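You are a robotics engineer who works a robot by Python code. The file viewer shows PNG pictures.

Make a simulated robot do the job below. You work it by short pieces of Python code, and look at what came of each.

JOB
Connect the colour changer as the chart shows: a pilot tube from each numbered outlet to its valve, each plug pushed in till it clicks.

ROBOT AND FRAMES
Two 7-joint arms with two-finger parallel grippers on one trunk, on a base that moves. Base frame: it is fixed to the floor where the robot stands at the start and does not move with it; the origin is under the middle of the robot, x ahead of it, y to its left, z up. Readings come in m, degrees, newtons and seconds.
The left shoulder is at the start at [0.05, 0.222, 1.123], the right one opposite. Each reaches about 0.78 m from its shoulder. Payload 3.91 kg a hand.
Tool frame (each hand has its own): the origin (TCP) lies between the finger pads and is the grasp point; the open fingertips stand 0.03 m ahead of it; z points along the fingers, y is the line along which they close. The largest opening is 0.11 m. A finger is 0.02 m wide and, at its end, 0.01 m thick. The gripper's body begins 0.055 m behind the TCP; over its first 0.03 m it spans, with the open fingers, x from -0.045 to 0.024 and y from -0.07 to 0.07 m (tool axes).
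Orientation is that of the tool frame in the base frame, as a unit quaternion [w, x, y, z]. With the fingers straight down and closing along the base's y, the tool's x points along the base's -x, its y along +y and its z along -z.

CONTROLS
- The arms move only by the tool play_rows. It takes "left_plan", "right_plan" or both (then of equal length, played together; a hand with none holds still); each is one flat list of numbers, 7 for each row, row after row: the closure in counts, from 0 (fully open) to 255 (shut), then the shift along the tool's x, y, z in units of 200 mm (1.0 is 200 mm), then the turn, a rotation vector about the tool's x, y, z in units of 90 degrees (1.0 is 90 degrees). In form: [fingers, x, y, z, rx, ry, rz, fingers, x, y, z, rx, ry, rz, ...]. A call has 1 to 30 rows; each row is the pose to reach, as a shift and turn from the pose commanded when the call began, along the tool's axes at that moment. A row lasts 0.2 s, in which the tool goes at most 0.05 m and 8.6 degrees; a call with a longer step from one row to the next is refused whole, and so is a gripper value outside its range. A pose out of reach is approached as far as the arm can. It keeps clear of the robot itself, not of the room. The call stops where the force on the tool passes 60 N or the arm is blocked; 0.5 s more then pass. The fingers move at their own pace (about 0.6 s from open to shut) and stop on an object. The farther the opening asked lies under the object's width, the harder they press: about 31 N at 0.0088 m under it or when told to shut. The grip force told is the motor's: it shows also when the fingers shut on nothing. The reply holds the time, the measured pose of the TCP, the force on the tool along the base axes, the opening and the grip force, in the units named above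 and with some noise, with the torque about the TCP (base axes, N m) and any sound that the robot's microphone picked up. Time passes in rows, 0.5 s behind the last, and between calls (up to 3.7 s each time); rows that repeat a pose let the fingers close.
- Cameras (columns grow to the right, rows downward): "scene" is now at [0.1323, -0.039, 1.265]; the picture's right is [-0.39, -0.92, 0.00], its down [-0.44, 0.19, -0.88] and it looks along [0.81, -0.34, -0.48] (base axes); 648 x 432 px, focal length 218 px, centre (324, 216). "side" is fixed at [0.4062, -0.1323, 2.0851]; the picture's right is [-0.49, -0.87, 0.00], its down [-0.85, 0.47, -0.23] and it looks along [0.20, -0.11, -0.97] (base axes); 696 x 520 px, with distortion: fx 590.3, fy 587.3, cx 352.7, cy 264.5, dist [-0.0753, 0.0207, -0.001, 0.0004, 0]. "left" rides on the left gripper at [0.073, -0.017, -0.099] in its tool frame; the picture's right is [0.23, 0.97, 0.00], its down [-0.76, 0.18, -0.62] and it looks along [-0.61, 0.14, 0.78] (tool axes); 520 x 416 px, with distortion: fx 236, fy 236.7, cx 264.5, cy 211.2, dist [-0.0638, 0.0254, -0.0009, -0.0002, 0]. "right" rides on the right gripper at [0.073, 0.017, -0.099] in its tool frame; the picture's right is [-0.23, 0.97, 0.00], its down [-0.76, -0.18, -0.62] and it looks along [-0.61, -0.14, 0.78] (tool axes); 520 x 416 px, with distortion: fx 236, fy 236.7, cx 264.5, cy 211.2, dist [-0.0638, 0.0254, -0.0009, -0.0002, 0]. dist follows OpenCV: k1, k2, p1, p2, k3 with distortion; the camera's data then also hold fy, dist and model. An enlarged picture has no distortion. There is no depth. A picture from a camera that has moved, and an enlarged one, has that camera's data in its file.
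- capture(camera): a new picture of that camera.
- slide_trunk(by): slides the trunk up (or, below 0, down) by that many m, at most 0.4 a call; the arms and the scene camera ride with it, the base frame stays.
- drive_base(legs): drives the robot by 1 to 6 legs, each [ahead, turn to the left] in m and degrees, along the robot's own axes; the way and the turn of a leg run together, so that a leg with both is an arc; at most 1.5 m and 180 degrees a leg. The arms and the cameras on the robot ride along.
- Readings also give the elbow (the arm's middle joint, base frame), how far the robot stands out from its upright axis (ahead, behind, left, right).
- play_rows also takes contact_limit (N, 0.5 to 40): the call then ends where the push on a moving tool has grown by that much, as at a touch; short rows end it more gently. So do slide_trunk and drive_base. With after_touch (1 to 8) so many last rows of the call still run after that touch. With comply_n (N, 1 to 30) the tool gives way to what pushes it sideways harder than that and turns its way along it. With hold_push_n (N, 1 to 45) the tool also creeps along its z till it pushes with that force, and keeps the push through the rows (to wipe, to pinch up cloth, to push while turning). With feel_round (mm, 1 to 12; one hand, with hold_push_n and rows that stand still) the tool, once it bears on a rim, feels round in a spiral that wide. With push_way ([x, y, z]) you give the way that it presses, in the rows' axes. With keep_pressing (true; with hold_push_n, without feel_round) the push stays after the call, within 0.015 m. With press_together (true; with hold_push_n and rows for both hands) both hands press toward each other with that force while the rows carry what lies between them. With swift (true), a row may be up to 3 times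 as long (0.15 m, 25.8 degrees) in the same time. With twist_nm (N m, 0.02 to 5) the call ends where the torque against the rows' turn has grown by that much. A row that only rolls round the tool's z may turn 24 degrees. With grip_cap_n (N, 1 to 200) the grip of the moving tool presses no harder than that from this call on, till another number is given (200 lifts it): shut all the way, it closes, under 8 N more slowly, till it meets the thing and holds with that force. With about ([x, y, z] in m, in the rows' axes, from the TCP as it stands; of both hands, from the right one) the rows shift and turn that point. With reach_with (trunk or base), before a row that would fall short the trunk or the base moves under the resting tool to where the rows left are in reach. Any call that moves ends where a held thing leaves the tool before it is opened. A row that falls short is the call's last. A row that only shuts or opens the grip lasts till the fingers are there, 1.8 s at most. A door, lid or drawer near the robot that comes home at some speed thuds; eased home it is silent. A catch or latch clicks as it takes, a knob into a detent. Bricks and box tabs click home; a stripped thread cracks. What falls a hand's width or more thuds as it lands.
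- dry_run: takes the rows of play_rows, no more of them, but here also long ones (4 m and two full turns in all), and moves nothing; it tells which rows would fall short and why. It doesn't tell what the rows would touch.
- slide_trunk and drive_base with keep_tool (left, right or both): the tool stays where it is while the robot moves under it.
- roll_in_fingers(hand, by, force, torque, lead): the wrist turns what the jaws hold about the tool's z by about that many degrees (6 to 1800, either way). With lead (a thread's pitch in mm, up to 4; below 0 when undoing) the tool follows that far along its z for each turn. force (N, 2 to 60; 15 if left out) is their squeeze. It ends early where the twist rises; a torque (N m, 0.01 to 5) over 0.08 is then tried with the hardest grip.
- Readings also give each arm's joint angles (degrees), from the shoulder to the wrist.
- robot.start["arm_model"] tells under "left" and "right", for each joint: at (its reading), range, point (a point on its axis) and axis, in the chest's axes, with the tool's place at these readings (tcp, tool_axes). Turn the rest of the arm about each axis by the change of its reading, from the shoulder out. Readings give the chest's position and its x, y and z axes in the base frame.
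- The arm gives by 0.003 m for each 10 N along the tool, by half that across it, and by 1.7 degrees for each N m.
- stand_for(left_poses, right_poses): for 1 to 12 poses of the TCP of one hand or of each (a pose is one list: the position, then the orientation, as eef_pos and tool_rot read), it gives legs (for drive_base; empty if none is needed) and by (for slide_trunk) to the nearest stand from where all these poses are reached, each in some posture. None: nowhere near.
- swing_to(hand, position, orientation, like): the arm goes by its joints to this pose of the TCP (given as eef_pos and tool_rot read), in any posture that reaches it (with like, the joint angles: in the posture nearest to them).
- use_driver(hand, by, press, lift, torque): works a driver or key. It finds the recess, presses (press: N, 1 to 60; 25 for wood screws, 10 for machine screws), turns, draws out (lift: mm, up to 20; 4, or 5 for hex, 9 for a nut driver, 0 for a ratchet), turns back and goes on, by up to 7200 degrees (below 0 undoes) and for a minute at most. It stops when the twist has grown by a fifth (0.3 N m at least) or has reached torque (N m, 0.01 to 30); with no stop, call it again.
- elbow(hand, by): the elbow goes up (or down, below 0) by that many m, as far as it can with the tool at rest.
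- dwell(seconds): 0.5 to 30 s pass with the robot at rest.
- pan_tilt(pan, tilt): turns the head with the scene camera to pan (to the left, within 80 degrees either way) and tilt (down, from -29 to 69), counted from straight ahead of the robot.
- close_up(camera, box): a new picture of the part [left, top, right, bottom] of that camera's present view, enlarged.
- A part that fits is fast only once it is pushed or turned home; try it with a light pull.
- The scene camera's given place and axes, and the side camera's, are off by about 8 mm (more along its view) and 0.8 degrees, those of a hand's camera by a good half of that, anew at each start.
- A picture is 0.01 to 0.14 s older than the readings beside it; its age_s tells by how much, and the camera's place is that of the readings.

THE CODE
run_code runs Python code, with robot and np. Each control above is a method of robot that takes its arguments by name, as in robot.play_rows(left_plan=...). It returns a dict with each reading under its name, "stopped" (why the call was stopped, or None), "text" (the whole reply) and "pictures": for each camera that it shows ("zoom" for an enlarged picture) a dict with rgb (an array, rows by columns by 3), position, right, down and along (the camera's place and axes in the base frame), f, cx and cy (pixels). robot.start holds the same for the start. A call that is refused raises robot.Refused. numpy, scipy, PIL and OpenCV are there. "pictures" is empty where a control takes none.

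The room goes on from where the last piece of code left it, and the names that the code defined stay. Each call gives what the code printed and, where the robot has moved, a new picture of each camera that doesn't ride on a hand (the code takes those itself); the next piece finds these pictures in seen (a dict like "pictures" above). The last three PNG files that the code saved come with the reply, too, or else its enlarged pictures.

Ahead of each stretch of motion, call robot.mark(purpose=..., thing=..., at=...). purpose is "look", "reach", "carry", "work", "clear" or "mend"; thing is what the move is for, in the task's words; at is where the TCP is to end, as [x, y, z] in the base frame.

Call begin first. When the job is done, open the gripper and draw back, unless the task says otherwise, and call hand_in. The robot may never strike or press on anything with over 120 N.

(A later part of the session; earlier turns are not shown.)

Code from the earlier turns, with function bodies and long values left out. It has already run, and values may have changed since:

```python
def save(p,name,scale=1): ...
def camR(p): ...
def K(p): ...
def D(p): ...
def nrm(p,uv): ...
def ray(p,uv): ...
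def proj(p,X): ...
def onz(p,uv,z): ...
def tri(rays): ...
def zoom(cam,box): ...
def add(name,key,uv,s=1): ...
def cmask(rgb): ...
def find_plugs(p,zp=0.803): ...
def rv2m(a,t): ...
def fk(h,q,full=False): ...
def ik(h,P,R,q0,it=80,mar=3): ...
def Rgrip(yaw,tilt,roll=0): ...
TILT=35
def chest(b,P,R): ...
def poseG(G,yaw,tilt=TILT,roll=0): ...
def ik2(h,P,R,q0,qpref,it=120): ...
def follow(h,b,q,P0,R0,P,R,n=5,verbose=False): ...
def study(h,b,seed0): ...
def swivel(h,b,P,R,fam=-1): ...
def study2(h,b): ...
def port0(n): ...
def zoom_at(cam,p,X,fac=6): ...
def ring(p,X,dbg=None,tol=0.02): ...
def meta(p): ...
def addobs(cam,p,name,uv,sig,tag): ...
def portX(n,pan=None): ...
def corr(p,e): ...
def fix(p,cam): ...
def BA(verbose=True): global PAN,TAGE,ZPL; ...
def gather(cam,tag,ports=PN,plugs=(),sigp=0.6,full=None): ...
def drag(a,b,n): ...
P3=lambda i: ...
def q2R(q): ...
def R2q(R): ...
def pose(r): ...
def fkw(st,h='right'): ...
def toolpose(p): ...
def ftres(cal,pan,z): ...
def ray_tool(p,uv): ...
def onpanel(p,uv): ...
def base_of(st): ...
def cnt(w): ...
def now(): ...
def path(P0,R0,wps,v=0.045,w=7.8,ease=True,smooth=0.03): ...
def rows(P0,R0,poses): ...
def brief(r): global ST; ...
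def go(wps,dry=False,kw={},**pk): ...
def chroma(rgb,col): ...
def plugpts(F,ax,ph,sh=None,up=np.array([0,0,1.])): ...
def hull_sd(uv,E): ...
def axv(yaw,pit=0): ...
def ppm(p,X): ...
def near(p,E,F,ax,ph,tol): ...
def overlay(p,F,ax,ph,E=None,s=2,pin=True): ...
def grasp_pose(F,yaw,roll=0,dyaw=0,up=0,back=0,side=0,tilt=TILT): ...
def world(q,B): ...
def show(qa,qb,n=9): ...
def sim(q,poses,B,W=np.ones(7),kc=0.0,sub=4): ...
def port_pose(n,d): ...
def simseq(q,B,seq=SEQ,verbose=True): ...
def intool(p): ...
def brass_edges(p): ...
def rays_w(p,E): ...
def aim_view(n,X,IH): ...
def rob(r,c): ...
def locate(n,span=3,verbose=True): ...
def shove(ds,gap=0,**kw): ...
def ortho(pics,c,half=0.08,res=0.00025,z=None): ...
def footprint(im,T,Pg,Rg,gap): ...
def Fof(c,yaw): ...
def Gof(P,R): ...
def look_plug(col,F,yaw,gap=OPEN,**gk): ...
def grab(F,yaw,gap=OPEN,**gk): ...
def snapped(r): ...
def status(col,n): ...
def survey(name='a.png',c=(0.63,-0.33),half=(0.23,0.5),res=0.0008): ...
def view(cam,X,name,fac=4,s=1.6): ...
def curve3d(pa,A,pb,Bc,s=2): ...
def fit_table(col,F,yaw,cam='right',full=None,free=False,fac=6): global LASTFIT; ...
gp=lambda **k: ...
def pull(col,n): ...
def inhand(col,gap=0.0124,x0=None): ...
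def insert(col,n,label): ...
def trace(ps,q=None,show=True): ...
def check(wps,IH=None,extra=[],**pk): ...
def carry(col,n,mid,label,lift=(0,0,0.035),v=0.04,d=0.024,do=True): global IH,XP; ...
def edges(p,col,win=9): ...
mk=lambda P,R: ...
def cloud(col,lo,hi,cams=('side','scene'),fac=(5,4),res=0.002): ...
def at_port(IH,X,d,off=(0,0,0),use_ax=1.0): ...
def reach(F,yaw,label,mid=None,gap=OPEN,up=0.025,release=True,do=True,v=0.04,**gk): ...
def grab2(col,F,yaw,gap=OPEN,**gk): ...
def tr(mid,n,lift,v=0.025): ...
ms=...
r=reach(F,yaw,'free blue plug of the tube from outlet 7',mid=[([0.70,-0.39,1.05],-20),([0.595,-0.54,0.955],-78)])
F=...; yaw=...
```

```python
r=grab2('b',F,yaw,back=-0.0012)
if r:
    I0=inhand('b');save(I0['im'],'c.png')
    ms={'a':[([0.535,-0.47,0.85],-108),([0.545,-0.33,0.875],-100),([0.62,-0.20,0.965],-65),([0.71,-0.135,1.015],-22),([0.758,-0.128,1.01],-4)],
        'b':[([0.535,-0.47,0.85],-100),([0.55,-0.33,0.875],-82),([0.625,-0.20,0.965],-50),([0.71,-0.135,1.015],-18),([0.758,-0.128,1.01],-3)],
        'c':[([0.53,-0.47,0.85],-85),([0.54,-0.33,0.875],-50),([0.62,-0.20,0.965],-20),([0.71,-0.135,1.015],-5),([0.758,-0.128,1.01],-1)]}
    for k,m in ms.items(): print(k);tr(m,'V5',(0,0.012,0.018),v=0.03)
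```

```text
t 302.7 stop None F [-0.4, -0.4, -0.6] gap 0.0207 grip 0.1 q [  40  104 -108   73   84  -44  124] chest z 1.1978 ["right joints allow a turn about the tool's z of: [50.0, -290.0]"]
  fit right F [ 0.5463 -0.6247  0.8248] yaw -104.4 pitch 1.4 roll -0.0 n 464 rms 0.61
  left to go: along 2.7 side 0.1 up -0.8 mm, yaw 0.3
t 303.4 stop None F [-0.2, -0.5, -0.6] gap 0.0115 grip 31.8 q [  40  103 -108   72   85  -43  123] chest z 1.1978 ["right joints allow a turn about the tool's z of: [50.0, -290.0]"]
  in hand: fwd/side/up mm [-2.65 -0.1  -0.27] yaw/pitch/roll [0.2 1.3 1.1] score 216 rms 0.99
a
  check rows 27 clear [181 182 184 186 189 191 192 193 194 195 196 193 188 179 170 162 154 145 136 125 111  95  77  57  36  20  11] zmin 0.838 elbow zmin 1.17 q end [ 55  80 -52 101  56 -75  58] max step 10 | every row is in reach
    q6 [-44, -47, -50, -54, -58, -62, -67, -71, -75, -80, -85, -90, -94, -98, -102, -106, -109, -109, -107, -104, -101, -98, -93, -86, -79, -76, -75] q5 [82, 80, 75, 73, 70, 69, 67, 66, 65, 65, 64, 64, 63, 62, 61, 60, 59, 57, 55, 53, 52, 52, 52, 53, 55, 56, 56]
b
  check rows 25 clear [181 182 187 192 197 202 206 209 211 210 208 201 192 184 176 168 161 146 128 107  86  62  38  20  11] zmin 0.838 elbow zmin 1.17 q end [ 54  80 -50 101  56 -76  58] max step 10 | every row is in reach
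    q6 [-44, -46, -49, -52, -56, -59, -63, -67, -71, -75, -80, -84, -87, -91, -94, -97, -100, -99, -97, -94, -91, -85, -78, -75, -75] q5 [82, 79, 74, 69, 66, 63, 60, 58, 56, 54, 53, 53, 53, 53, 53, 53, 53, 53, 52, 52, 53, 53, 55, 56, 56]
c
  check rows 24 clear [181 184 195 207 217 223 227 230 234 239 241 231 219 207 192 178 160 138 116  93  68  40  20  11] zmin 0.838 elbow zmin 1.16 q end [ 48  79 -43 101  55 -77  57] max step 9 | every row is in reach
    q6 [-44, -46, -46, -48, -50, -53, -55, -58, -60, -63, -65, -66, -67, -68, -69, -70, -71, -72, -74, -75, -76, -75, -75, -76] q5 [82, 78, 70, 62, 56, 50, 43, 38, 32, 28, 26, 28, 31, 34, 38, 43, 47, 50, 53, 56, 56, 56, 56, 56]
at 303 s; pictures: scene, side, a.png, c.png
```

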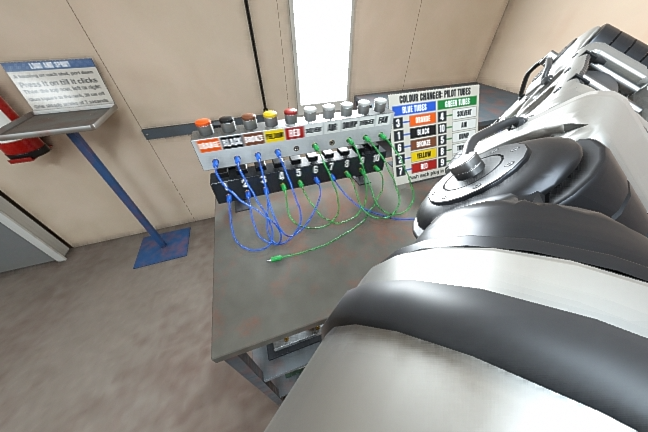

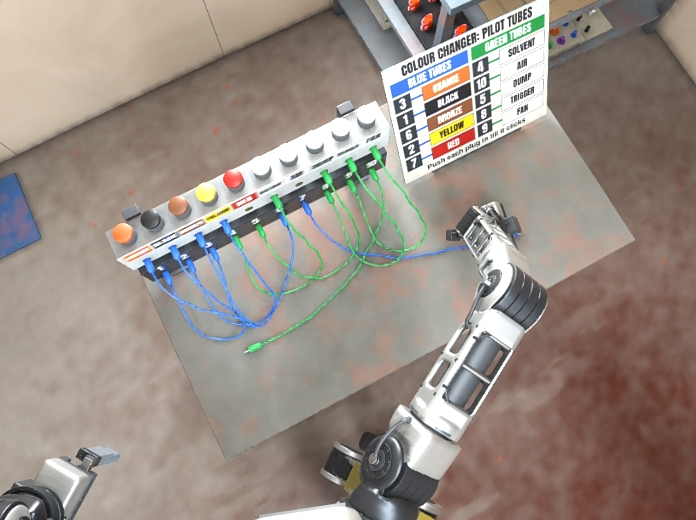

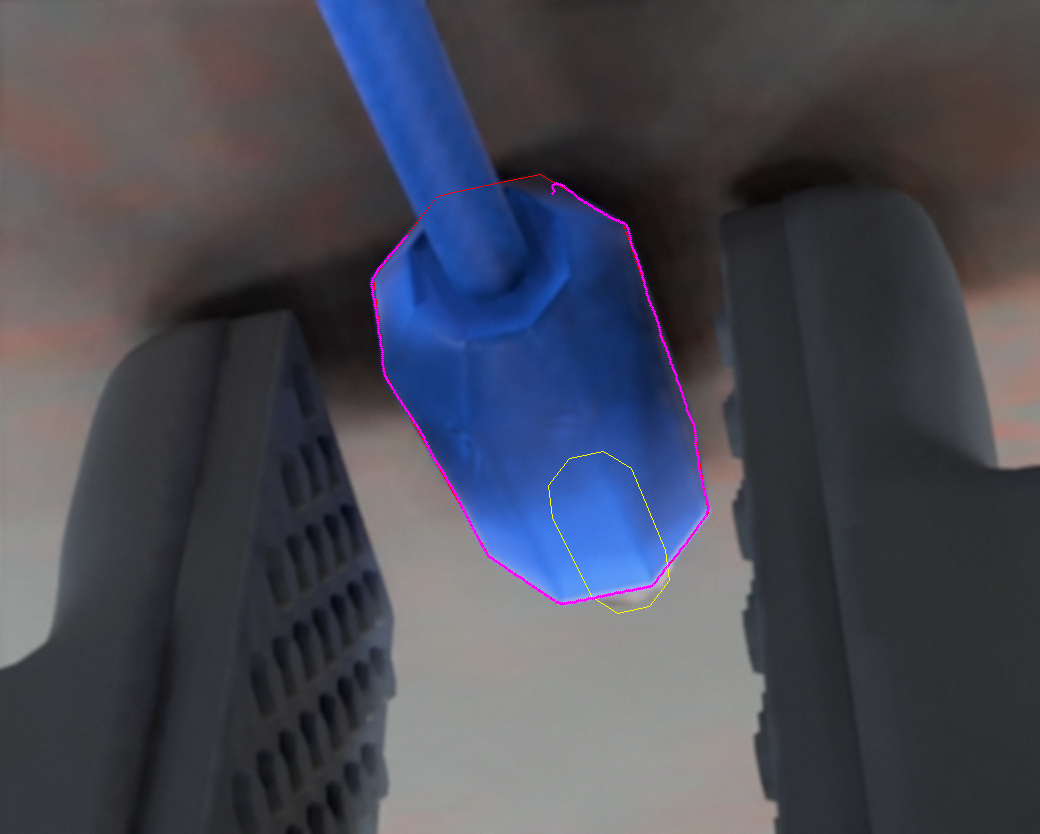

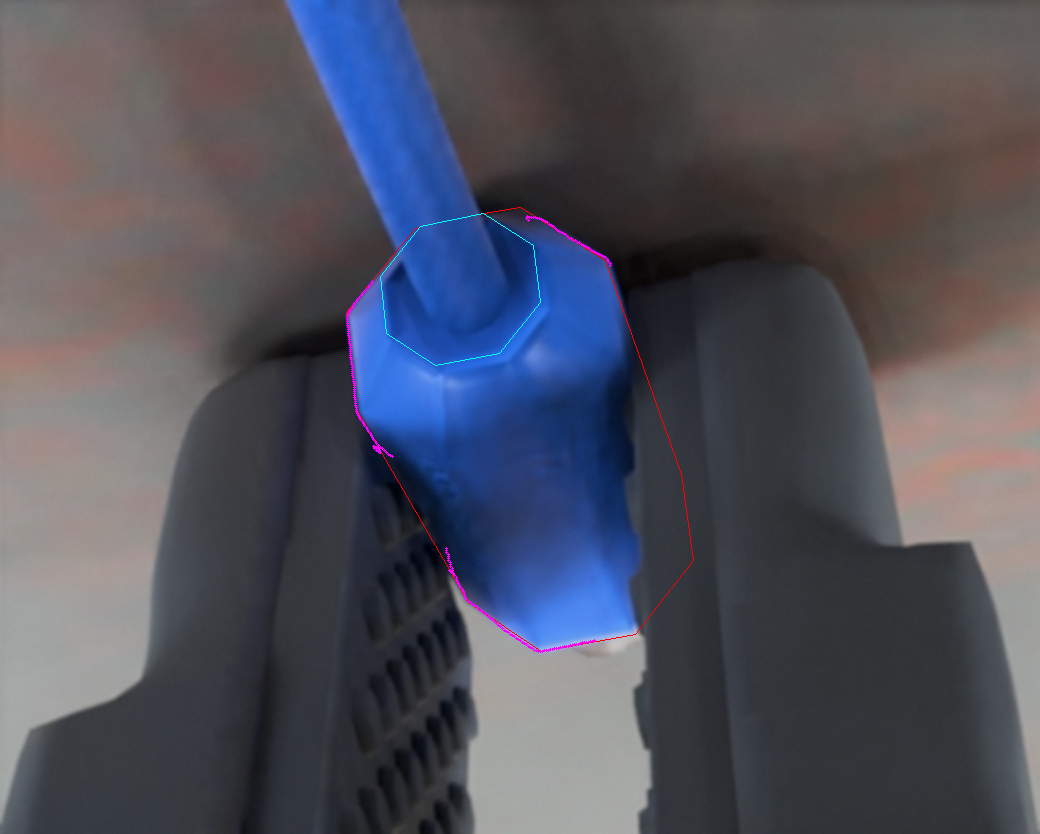

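```python
ok=carry('b','V5',ms['b'],'blue tube from outlet 7 to the RED valve',lift=(0,0.012,0.018),v=0.028)
```

```text
in hand: fwd/side/up mm [-2.7  -0.1  -0.25] yaw/pitch/roll [0.2 1.3 1. ] score 214 rms 0.95
  check rows 26 clear [181 182 187 191 196 201 204 208 211 210 209 206 198 190 182 175 168 161 146 128 106  85  61  37  20  11] zmin 0.837 elbow zmin 1.17 q end [ 54  80 -50 101  56 -76  58] max step 10 | every row is in reach
t 309.0 stop None F [-0.6, 0.2, 0.1] gap 0.0115 grip 30.6 q [ 55  84 -54 108  57 -76  63] chest z 1.1979 ["right joints allow a turn about the tool's z of: [110.0, -230.0]"]
   rows 26 err mm [ 3.   0.4 -1. ] deg [-0.12  0.4  -0.33]
  in hand: fwd/side/up mm [-1.69 -0.12 -0.89] yaw/pitch/roll [0.4 1.7 1.4] score 235 rms 1.39
  port V5 offset mm [ 2.32 -0.3   1.57] pts [('V2', 283, 0.15), ('V3', 280, 0.07), ('V4', 262, 0.06), ('V5', 127, 0.06), ('V6', 234, 0.07), ('V7', 309, 0.07), ('V8', 179, 0.12)]
  tip to port: along -13.21 lat -0.38 up -2.29 mm; axis yaw -0.8 pitch 0.8
at 309 s; pictures: scene, side, c.png, a.png, b.png
```

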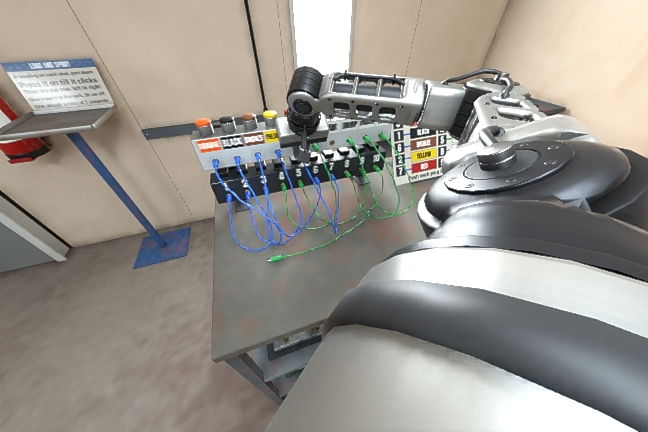

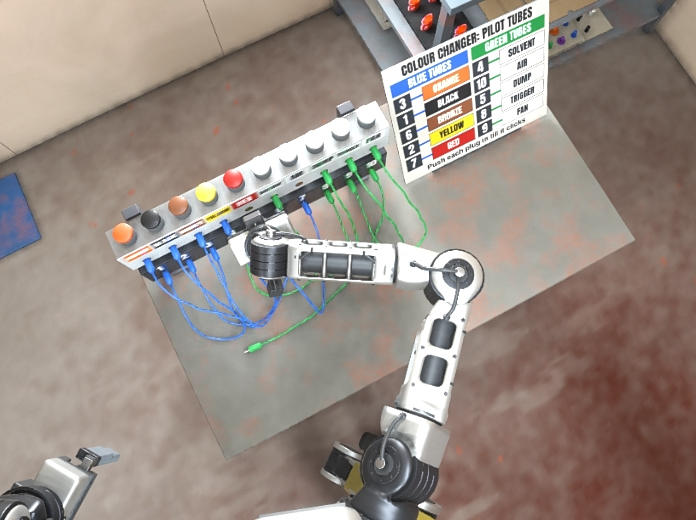

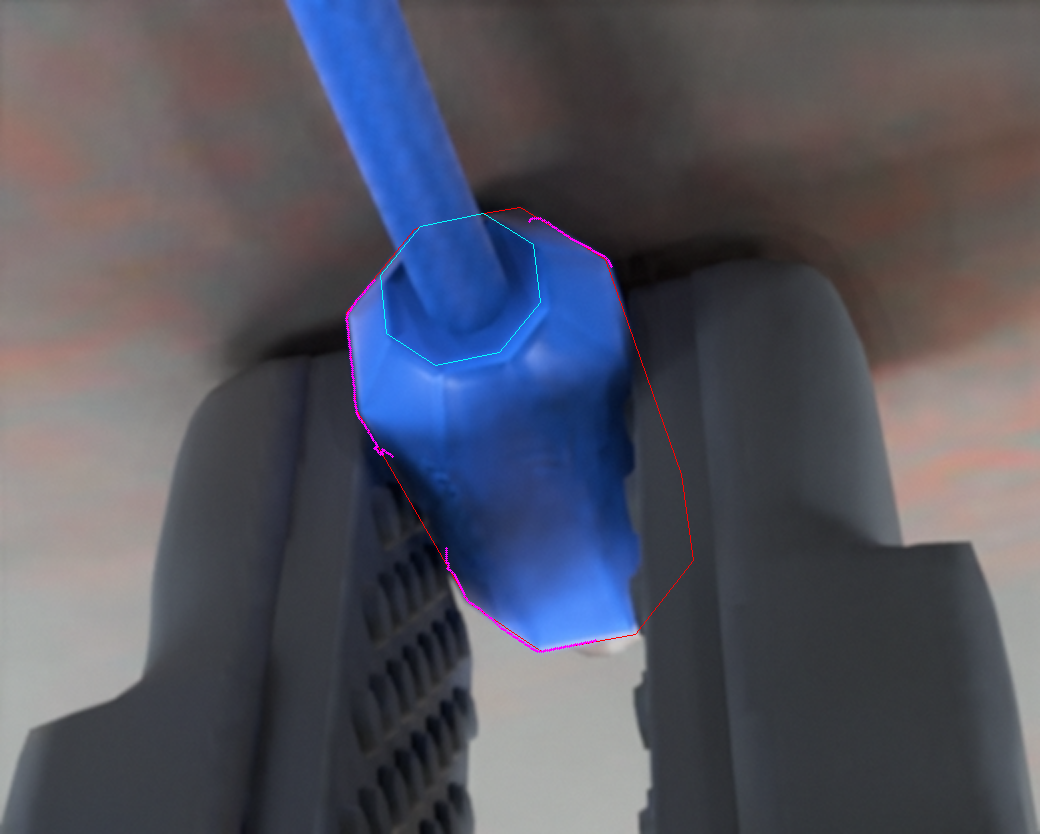

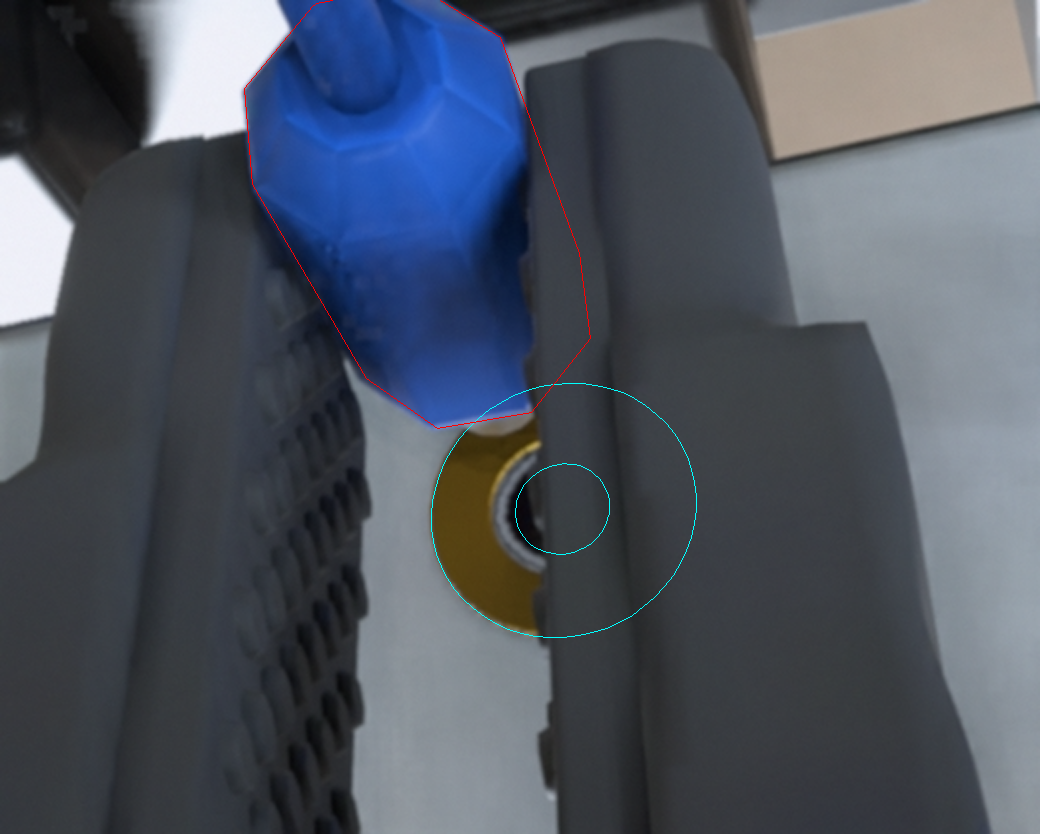

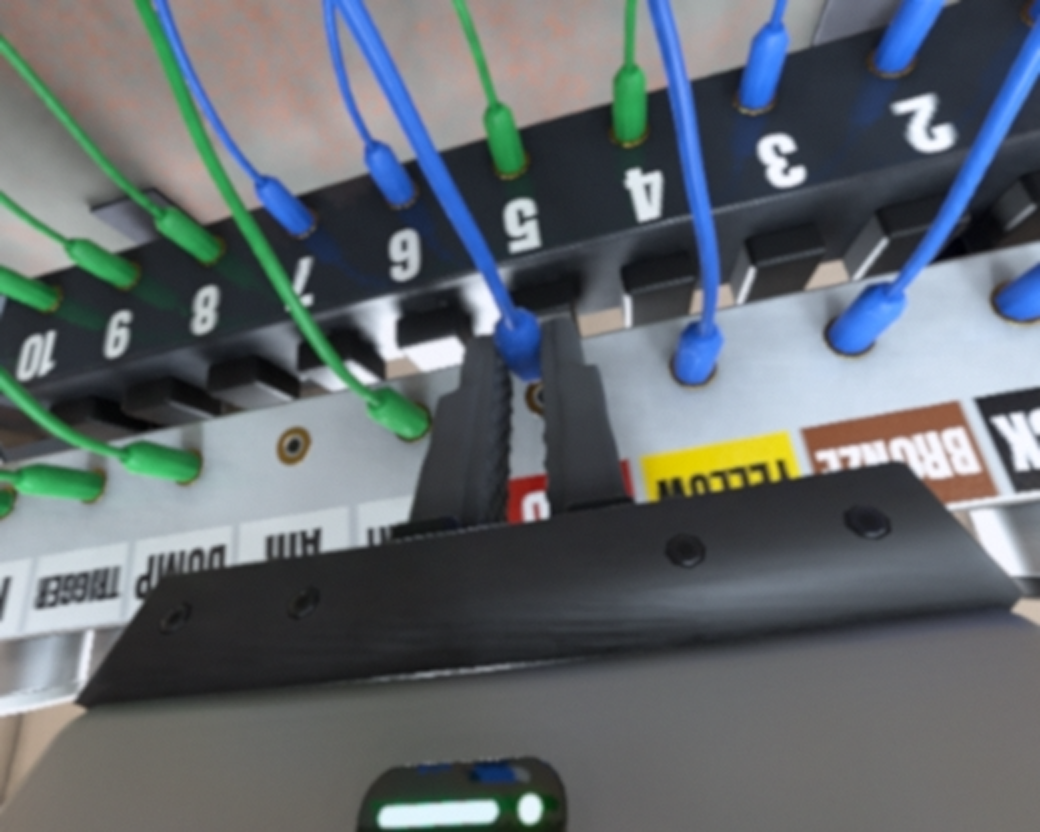

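```python
r=insert('b','V5','blue plug into the RED valve')
if snapped(r): r=pull('b','V5')
survey('b.png');view('scene',[0.66,-0.2,0.87],'c.png',3.5);
```

```text
t 311.8 stop stopped in row 10 (right hand): the force on the tool changed by as much as was asked; the commanded pose now lies on the row's line, as far along as the tool got F [-6.0, -0.3, -1.0] gap 0.0114 grip 31.6 q [ 63  81 -60 101  59 -75  57] chest z 1.1949 ["right joints allow a turn about the tool's z of: [110.0, -230.0]", 'heard: snap', "stopped in row 10 (right hand): the force on the tool changed by as much as was asked; the commanded pose now lies on the row's line, as far along as the tool got"]
  in hand: fwd/side/up mm [-1.63 -0.15 -0.93] yaw/pitch/roll [1.3 1.5 1.4] score 246 rms 1.26
  tip to port: along 11.84 lat 0.90 up 0.11 mm; axis yaw 1.0 pitch -0.6
t 312.7 stop None F [7.1, 1.8, -1.8] gap 0.0114 grip 30.9 q [ 62  82 -60 102  59 -74  58] chest z 1.1966 ['right_mean force: [8.02, 1.52, -2.86]', "right joints allow a turn about the tool's z of: [110.0, -230.0]"]
  in hand: fwd/side/up mm [-1.76 -0.13 -0.85] yaw/pitch/roll [1.2 1.4 1.3] score 243 rms 1.10
  tip to port: along 11.38 lat 0.87 up 0.25 mm; axis yaw 1.2 pitch 0.2
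   g [ 0.606 -0.   ] yaw 85 area 450
at 313 s; pictures: scene, side, a.png, b.png, c.png
```

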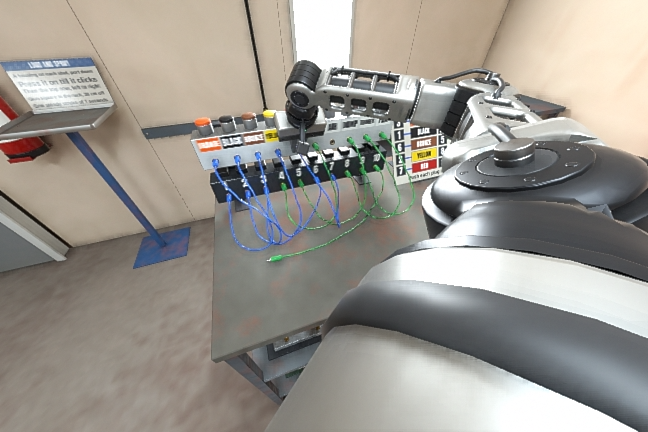

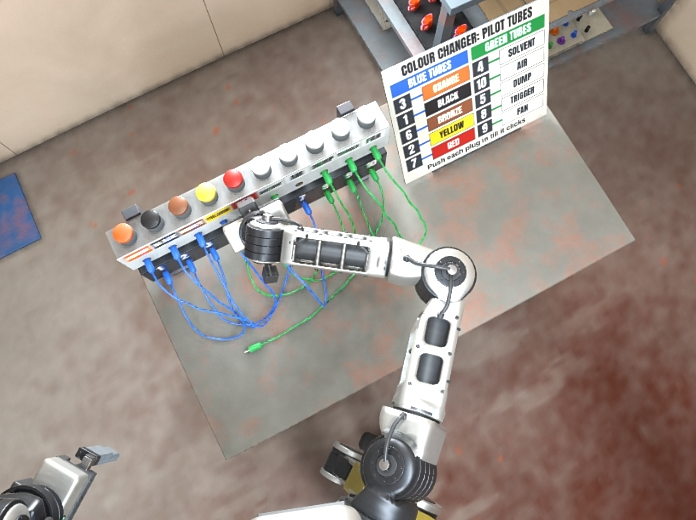

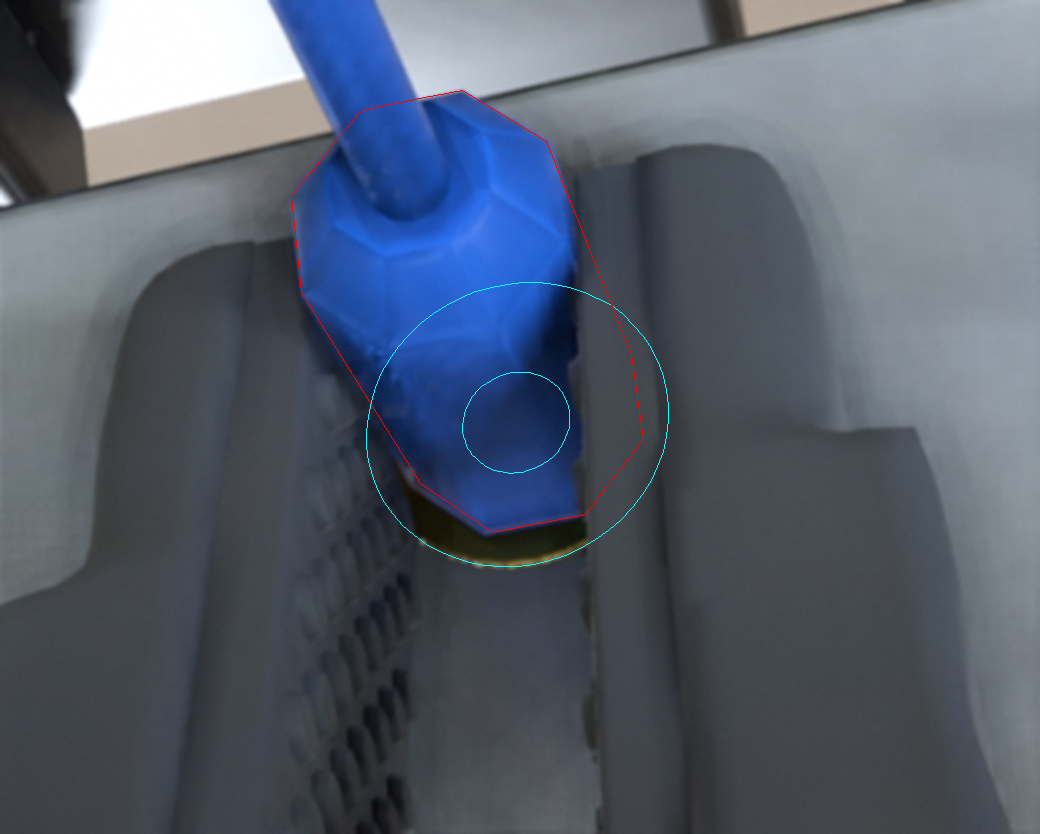

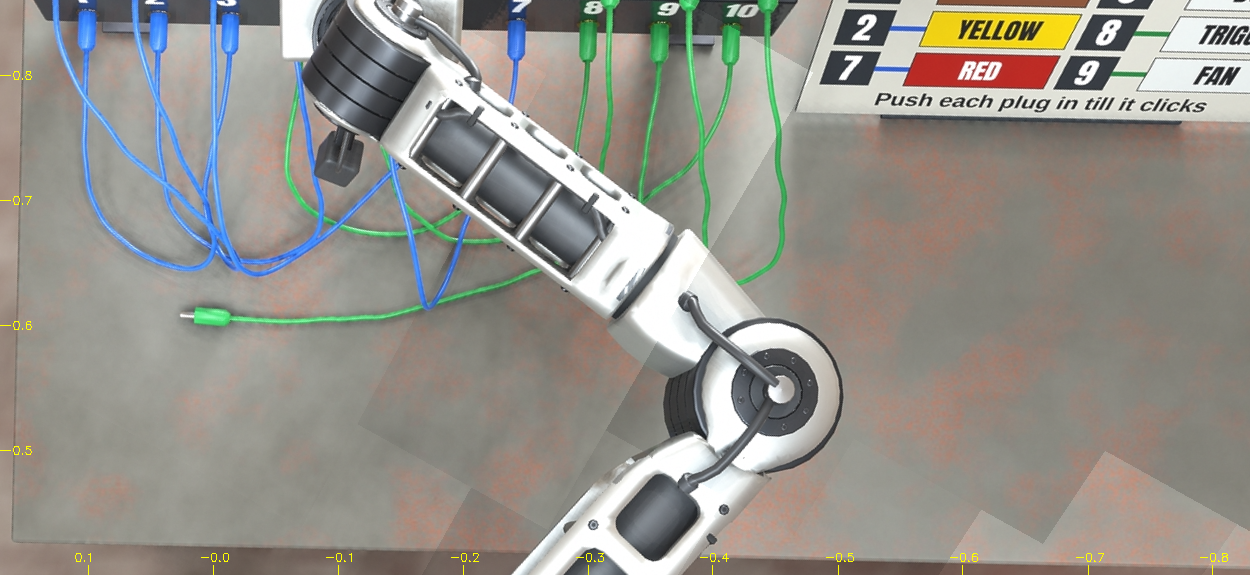

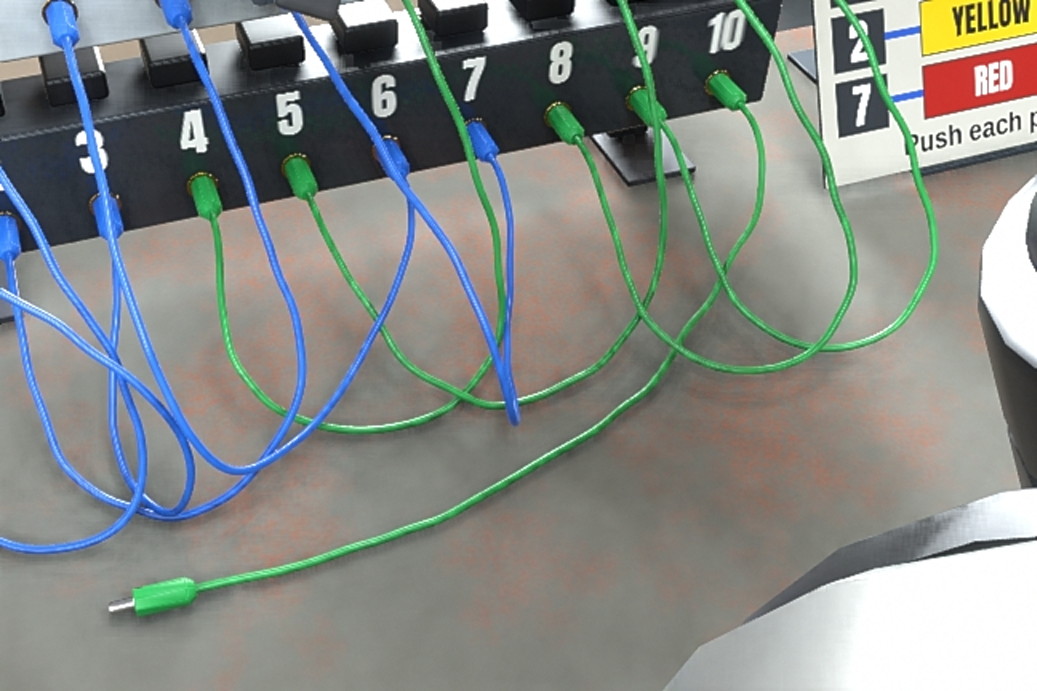

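```python
F,yaw,im=fit_table('g',Fof((0.606,0.0),85),85,cam='side')
r=reach(F,yaw,'free green plug of the tube from outlet 10',mid=[([0.69,-0.10,1.04],30),([0.602,-0.02,0.95],75),([0.599,-0.003,0.89],84)])
if r:
    F,yaw=look_plug('g',F,yaw);save(now()[2],'c.png',2)
```

```text
fit side F [0.6068 0.0133 0.8249] yaw 85.4 pitch -0.0 roll 0.0 n 180 rms 0.24
  check rows 16 clear [  8  24  43  62  80  99 114 128 136 144 153 163 166 164 160 158] zmin 0.845 elbow zmin 1.15 q end [ 40  81 -75 112  87 -29 -29] max step 8 | every row is in reach
t 314.1 stop None F [-0.5, -0.4, -0.1] gap 0.0203 grip 0.0 q [ 62  81 -60 102  59 -74  58] chest z 1.1968 ['right_mean force: [-0.46, -0.15, -0.53]', "right joints allow a turn about the tool's z of: [110.0, -230.0]"]
t 317.7 stop None F [0.2, 0.6, -0.3] gap 0.0203 grip 0.1 q [ 44  84 -75 115  87 -32 -27] chest z 1.1968 ["right joints allow a turn about the tool's z of: [190.0, -140.0]"]
   err mm [-4.7 -2.4 -1.2] [-0.26  0.25 -0.31] elbow [0.489, -0.3587, 1.1599]
  fit right F [0.6069 0.0137 0.8249] yaw 85.7 pitch 0.7 roll -0.8 n 492 rms 0.43
at 318 s; pictures: scene, side, a.png, b.png, c.png
```

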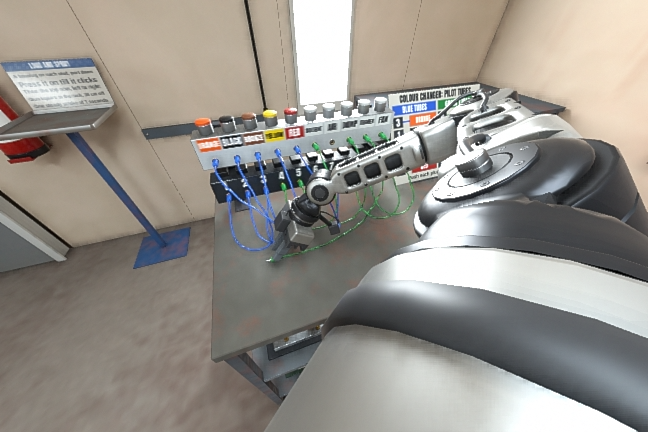

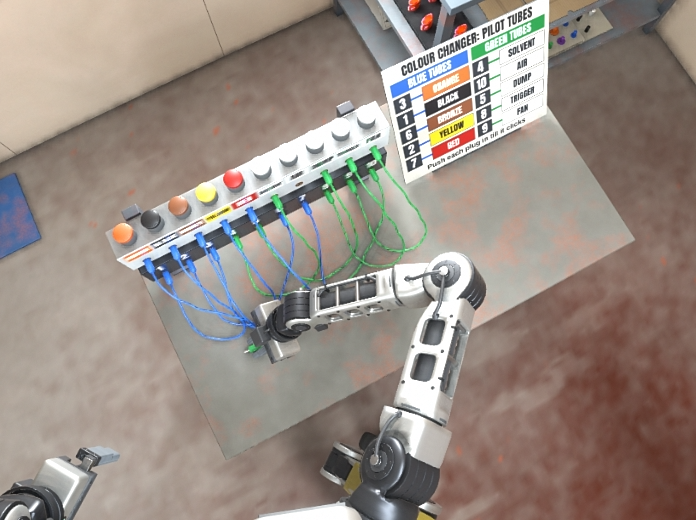

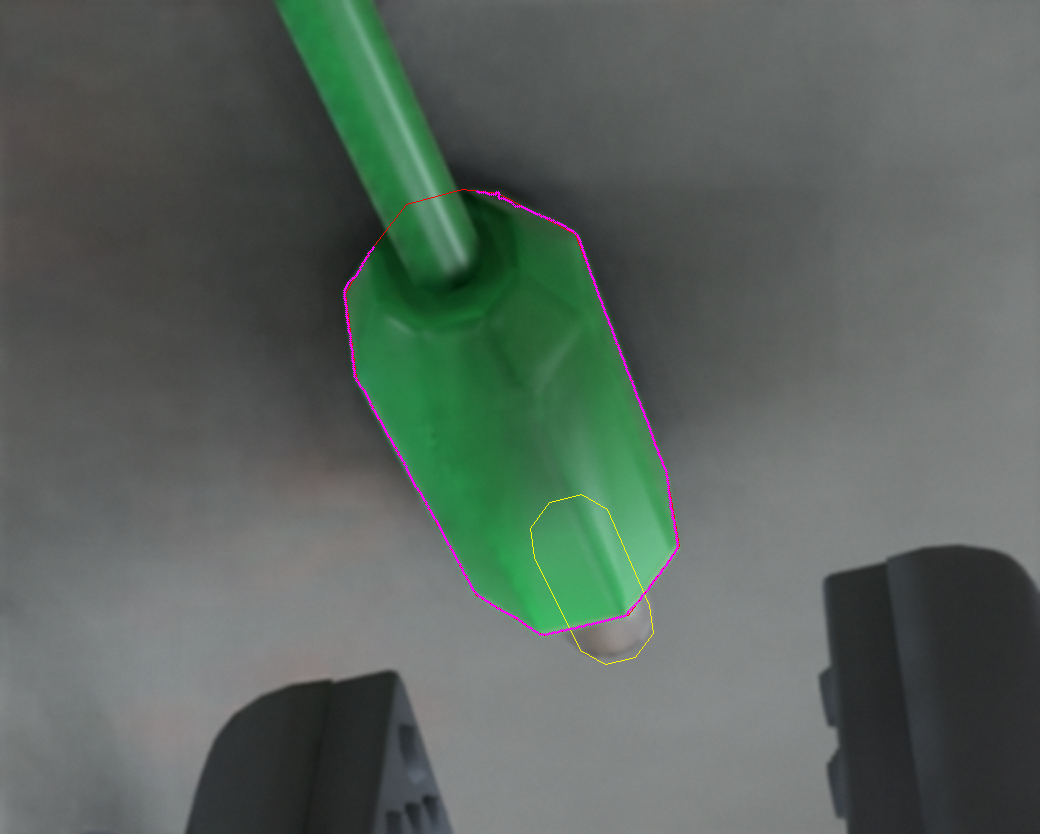

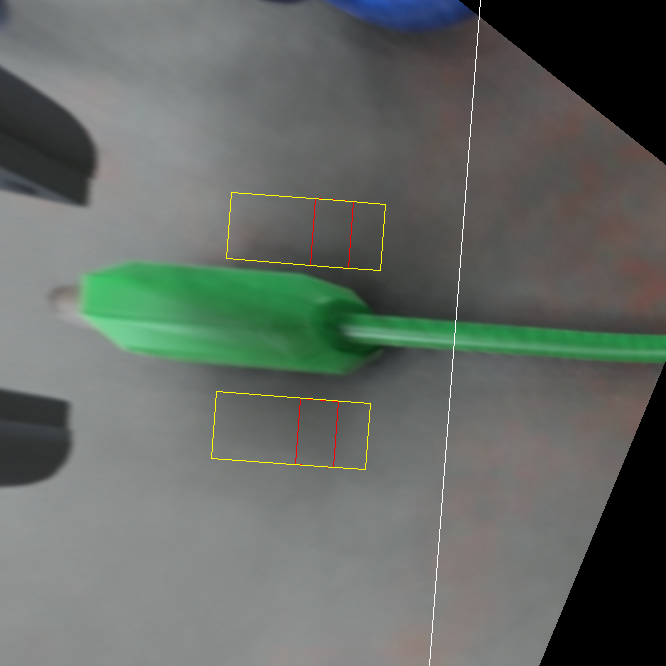

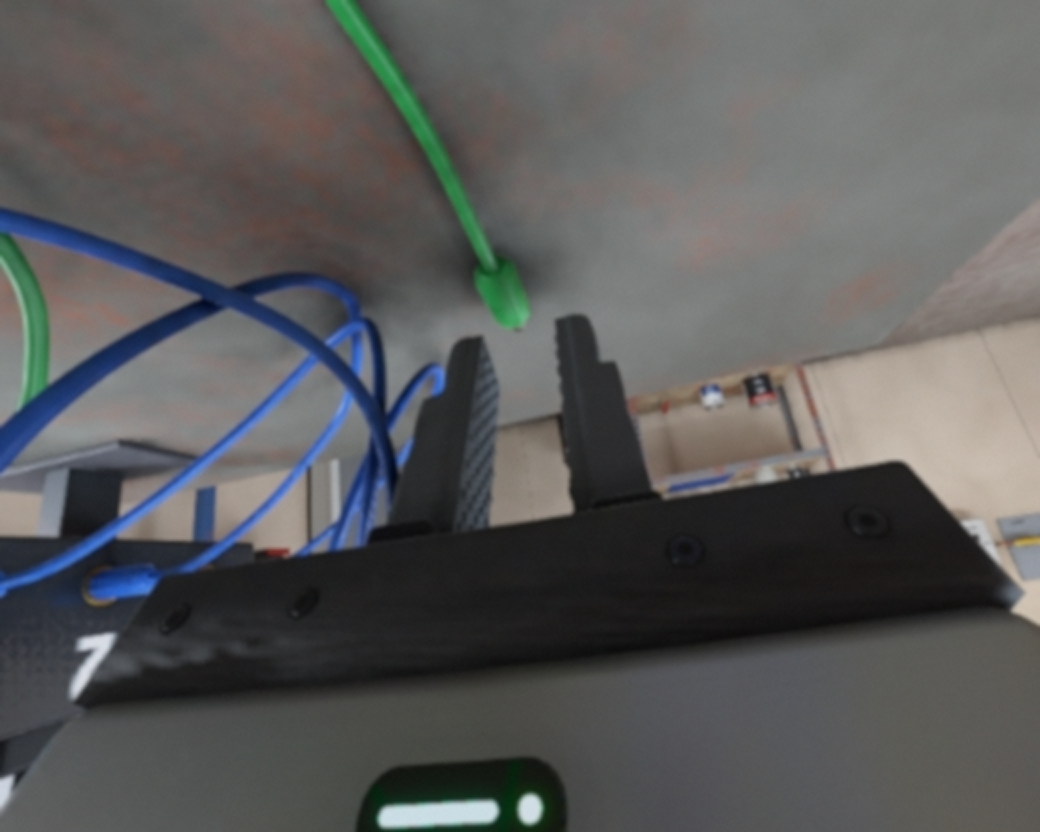

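```python
r=grab2('g',F,yaw,back=-0.001)
if r:
    I0=inhand('g');save(I0['im'],'c.png')
    ms={'a':[([0.555,-0.11,0.862],70),([0.555,-0.23,0.92],42),([0.67,-0.247,1.0],12),([0.755,-0.238,1.01],2)],
        'b':[([0.555,-0.11,0.862],88),([0.56,-0.23,0.92],72),([0.67,-0.25,1.0],35),([0.755,-0.24,1.01],6)],
        'c':[([0.555,-0.10,0.862],50),([0.56,-0.21,0.93],10),([0.67,-0.24,1.0],-3),([0.755,-0.238,1.01],-1)]}
    for k,m in ms.items(): print(k);tr(m,'V7',(-0.008,-0.006,0.018),v=0.028)
```

```text
t 319.0 stop None F [0.6, 0.6, 0.4] gap 0.0203 grip 0.0 q [ 42  80 -76 111  87 -30 -29] chest z 1.1968 ["right joints allow a turn about the tool's z of: [200.0, -140.0]"]
  fit right F [0.6077 0.015  0.8242] yaw 85.8 pitch 0.8 roll -0.1 n 494 rms 0.96
  left to go: along -1.2 side -0.3 up -0.7 mm, yaw 0.1
t 319.7 stop None F [0.4, -0.8, 0.2] gap 0.0114 grip 30.7 q [ 42  80 -76 111  88 -30 -30] chest z 1.1968 ["right joints allow a turn about the tool's z of: [200.0, -140.0]"]
  in hand: fwd/side/up mm [-0.53 -0.3  -0.38] yaw/pitch/roll [1.1 1.8 0.4] score 237 rms 1.07
a
  check rows 21 clear [160 167 179 190 203 214 218 222 227 232 229 209 187 163 140 116  90  63  36  20  11] zmin 0.837 elbow zmin 1.15 q end [ 47  97 -53  99  69 -58  48] max step 10 | every row is in reach
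    q6 [-30, -29, -25, -20, -15, -10, -7, -5, -2, 0, 2, -6, -15, -22, -28, -34, -39, -44, -49, -53, -55] q5 [88, 88, 85, 82, 78, 74, 71, 70, 72, 74, 76, 78, 75, 73, 73, 73, 72, 72, 71, 69, 69]
b
  check rows 21 clear [160 167 177 187 198 205 205 205 205 205 196 179 162 146 125 103  78  54  31  17  11] zmin 0.837 elbow zmin 1.15 q end [-27 144 -35  99 159  -5   7] max step 12 | every row is in reach
    q6 [-30, -30, -27, -24, -23, -22, -23, -25, -28, -31, -31, -28, -25, -22, -18, -13, -7, -3, -1, 0, -1] q5 [88, 90, 95, 103, 112, 122, 128, 133, 137, 139, 140, 140, 140, 140, 140, 141, 143, 148, 153, 157, 159]
c
  check rows 22 clear [160 167 179 192 206 221 233 235 235 233 230 225 205 183 161 138 116  90  64  37  20  11] zmin 0.836 elbow zmin 1.15 q end [-16 131 -29  99  98 -19  55] max step 23 | right hand would fall short: row 10, 11, 12, 13, 14 (row 10: joint 4 at its end (1 is at the shoulder); short by 0.022 m and 7.0 degrees; another posture of the arm reaches the last pose; with reach_with the robot looks for a place from which the rows are in reach)
    q6 [-30, -29, -24, -21, -21, -23, -26, -29, -31, -32, -31, -30, -31, -31, -29, -27, -25, -22, -18, -13, -11, -13] q5 [88, 86, 74, 57, 38, 23, 14, 13, 13, 14, 14, 13, 18, 26, 35, 43, 51, 57, 64, 74, 84, 89]
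at 320 s; pictures: scene, side, a.png, c.png
```

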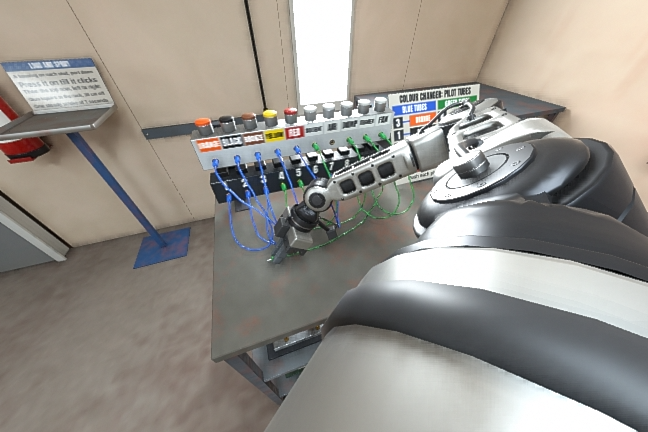

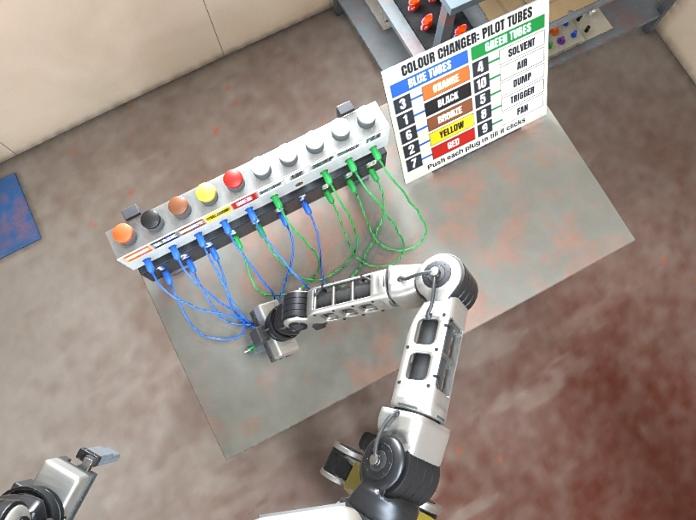

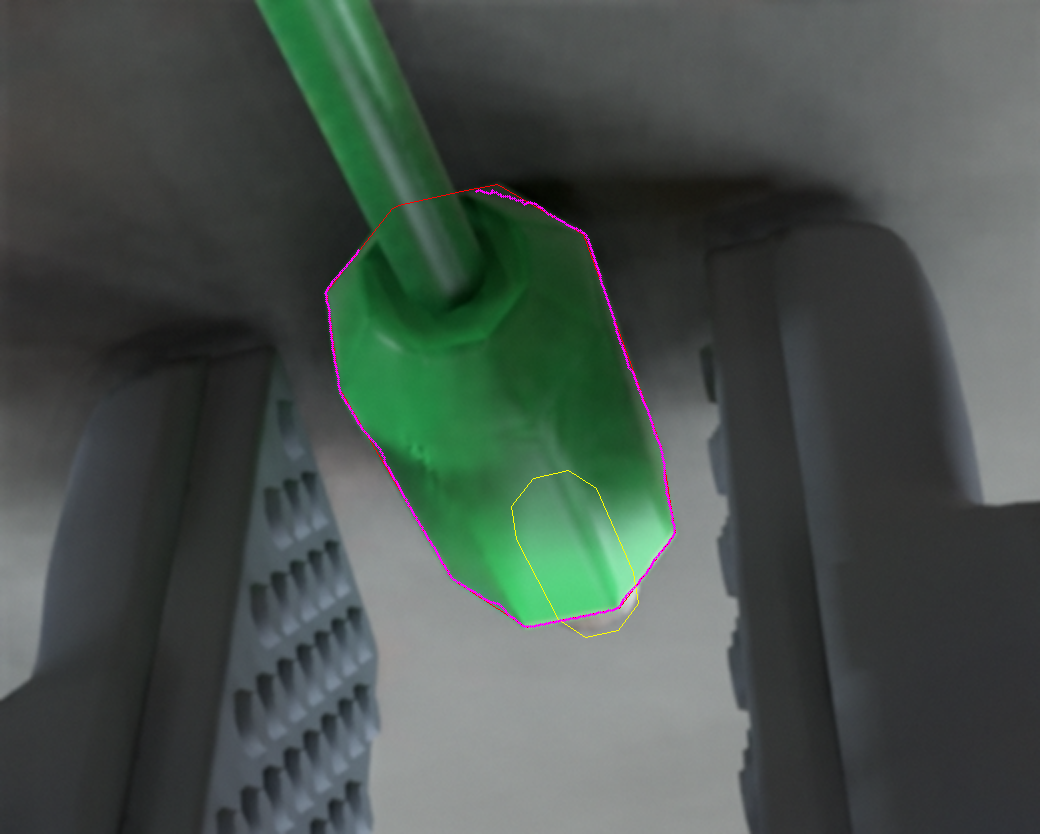

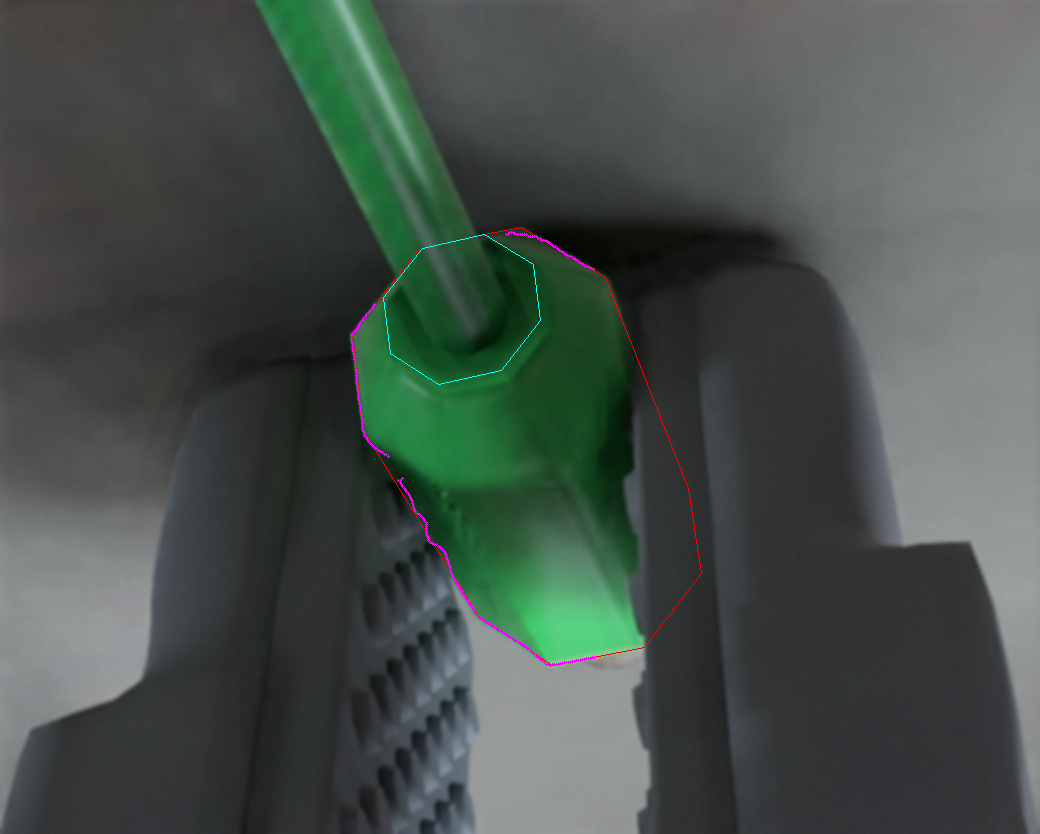

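```python
ms={'d':[([0.565,-0.08,0.875],72,TILT,-8),([0.57,-0.19,0.955],45,TILT,-15),([0.68,-0.24,1.015],14,TILT,-8),([0.755,-0.238,1.01],2)],
    'e':[([0.57,-0.07,0.885],68),([0.585,-0.18,0.98],38),([0.685,-0.238,1.02],10),([0.755,-0.238,1.01],2)],
    'f':[([0.565,-0.08,0.88],68,TILT,-5),([0.58,-0.19,0.97],38,TILT,-10),([0.68,-0.24,1.018],10,TILT,-5),([0.755,-0.238,1.01],2)],
    'g':[([0.56,-0.10,0.868],70,TILT,-12),([0.56,-0.22,0.935],45,TILT,-20),([0.675,-0.245,1.005],14,TILT,-10),([0.755,-0.238,1.01],2)]}
for k,m in ms.items(): print(k);tr(m,'V7',(-0.008,-0.006,0.018),v=0.028)
```

```text
d
  check rows 19 clear [160 168 184 201 215 220 224 223 222 213 190 167 142 118  93  65  38  20  11] zmin 0.839 elbow zmin 1.15 q end [ 21 102 -33  99  73 -52  51] max step 18 | right hand would fall short: row 8, 9, 10 (row 8: joint 4 at its end (1 is at the shoulder); short by 0.005 m and 1.0 degrees; another posture of the arm reaches the last pose; with reach_with the robot looks for a place from which the rows are in reach)
    q6 [-30, -29, -24, -21, -20, -21, -23, -24, -21, -21, -25, -26, -28, -30, -33, -36, -39, -44, -47] q5 [88, 85, 73, 56, 39, 33, 31, 30, 29, 29, 36, 45, 53, 62, 68, 71, 74, 74, 73]
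e
  check rows 19 clear [160 167 179 192 201 203 204 206 208 205 187 163 139 115  90  64  37  20  11] zmin 0.839 elbow zmin 1.15 q end [ 37  99 -45  99  70 -57  49] max step 13 | every row is in reach
    q6 [-30, -29, -26, -22, -20, -19, -19, -18, -17, -17, -20, -24, -29, -33, -38, -41, -46, -50, -53] q5 [88, 87, 80, 71, 64, 63, 65, 67, 72, 77, 78, 77, 77, 76, 76, 74, 72, 71, 70]
f
  check rows 19 clear [160 168 183 198 212 216 218 217 214 209 189 165 141 117  91  64  37  20  11] zmin 0.839 elbow zmin 1.15 q end [ 32  99 -41  99  71 -55  49] max step 18 | right hand would fall short: row 9, 10 (row 9: joint 4 at its end (1 is at the shoulder); short by 0.018 m and 4.0 degrees; another posture of the arm reaches the last pose; with reach_with the robot looks for a place from which the rows are in reach)
    q6 [-30, -29, -25, -21, -21, -22, -23, -24, -23, -22, -26, -28, -32, -35, -39, -41, -44, -48, -51] q5 [88, 86, 74, 59, 44, 40, 39, 40, 42, 44, 48, 55, 61, 67, 70, 71, 72, 72, 71]
g
  check rows 20 clear [160 169 185 202 219 230 232 232 232 231 215 192 167 143 119  93  65  37  20  11] zmin 0.837 elbow zmin 1.15 q end [ 16 104 -30  99  74 -50  51] max step 24 | right hand would fall short: row 9, 10, 11 (row 9: joint 4 at its end (1 is at the shoulder); short by 0.014 m and 3.0 degrees; another posture of the arm reaches the last pose; with reach_with the robot looks for a place from which the rows are in reach)
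    q6 [-30, -29, -23, -20, -19, -21, -23, -24, -24, -22, -24, -27, -28, -29, -31, -32, -34, -37, -41, -44] q5 [88, 85, 71, 50, 27, 15, 12, 10, 9, 7, 13, 23, 34, 45, 55, 63, 69, 74, 75, 74]
at 320 s; pictures: scene, side
```

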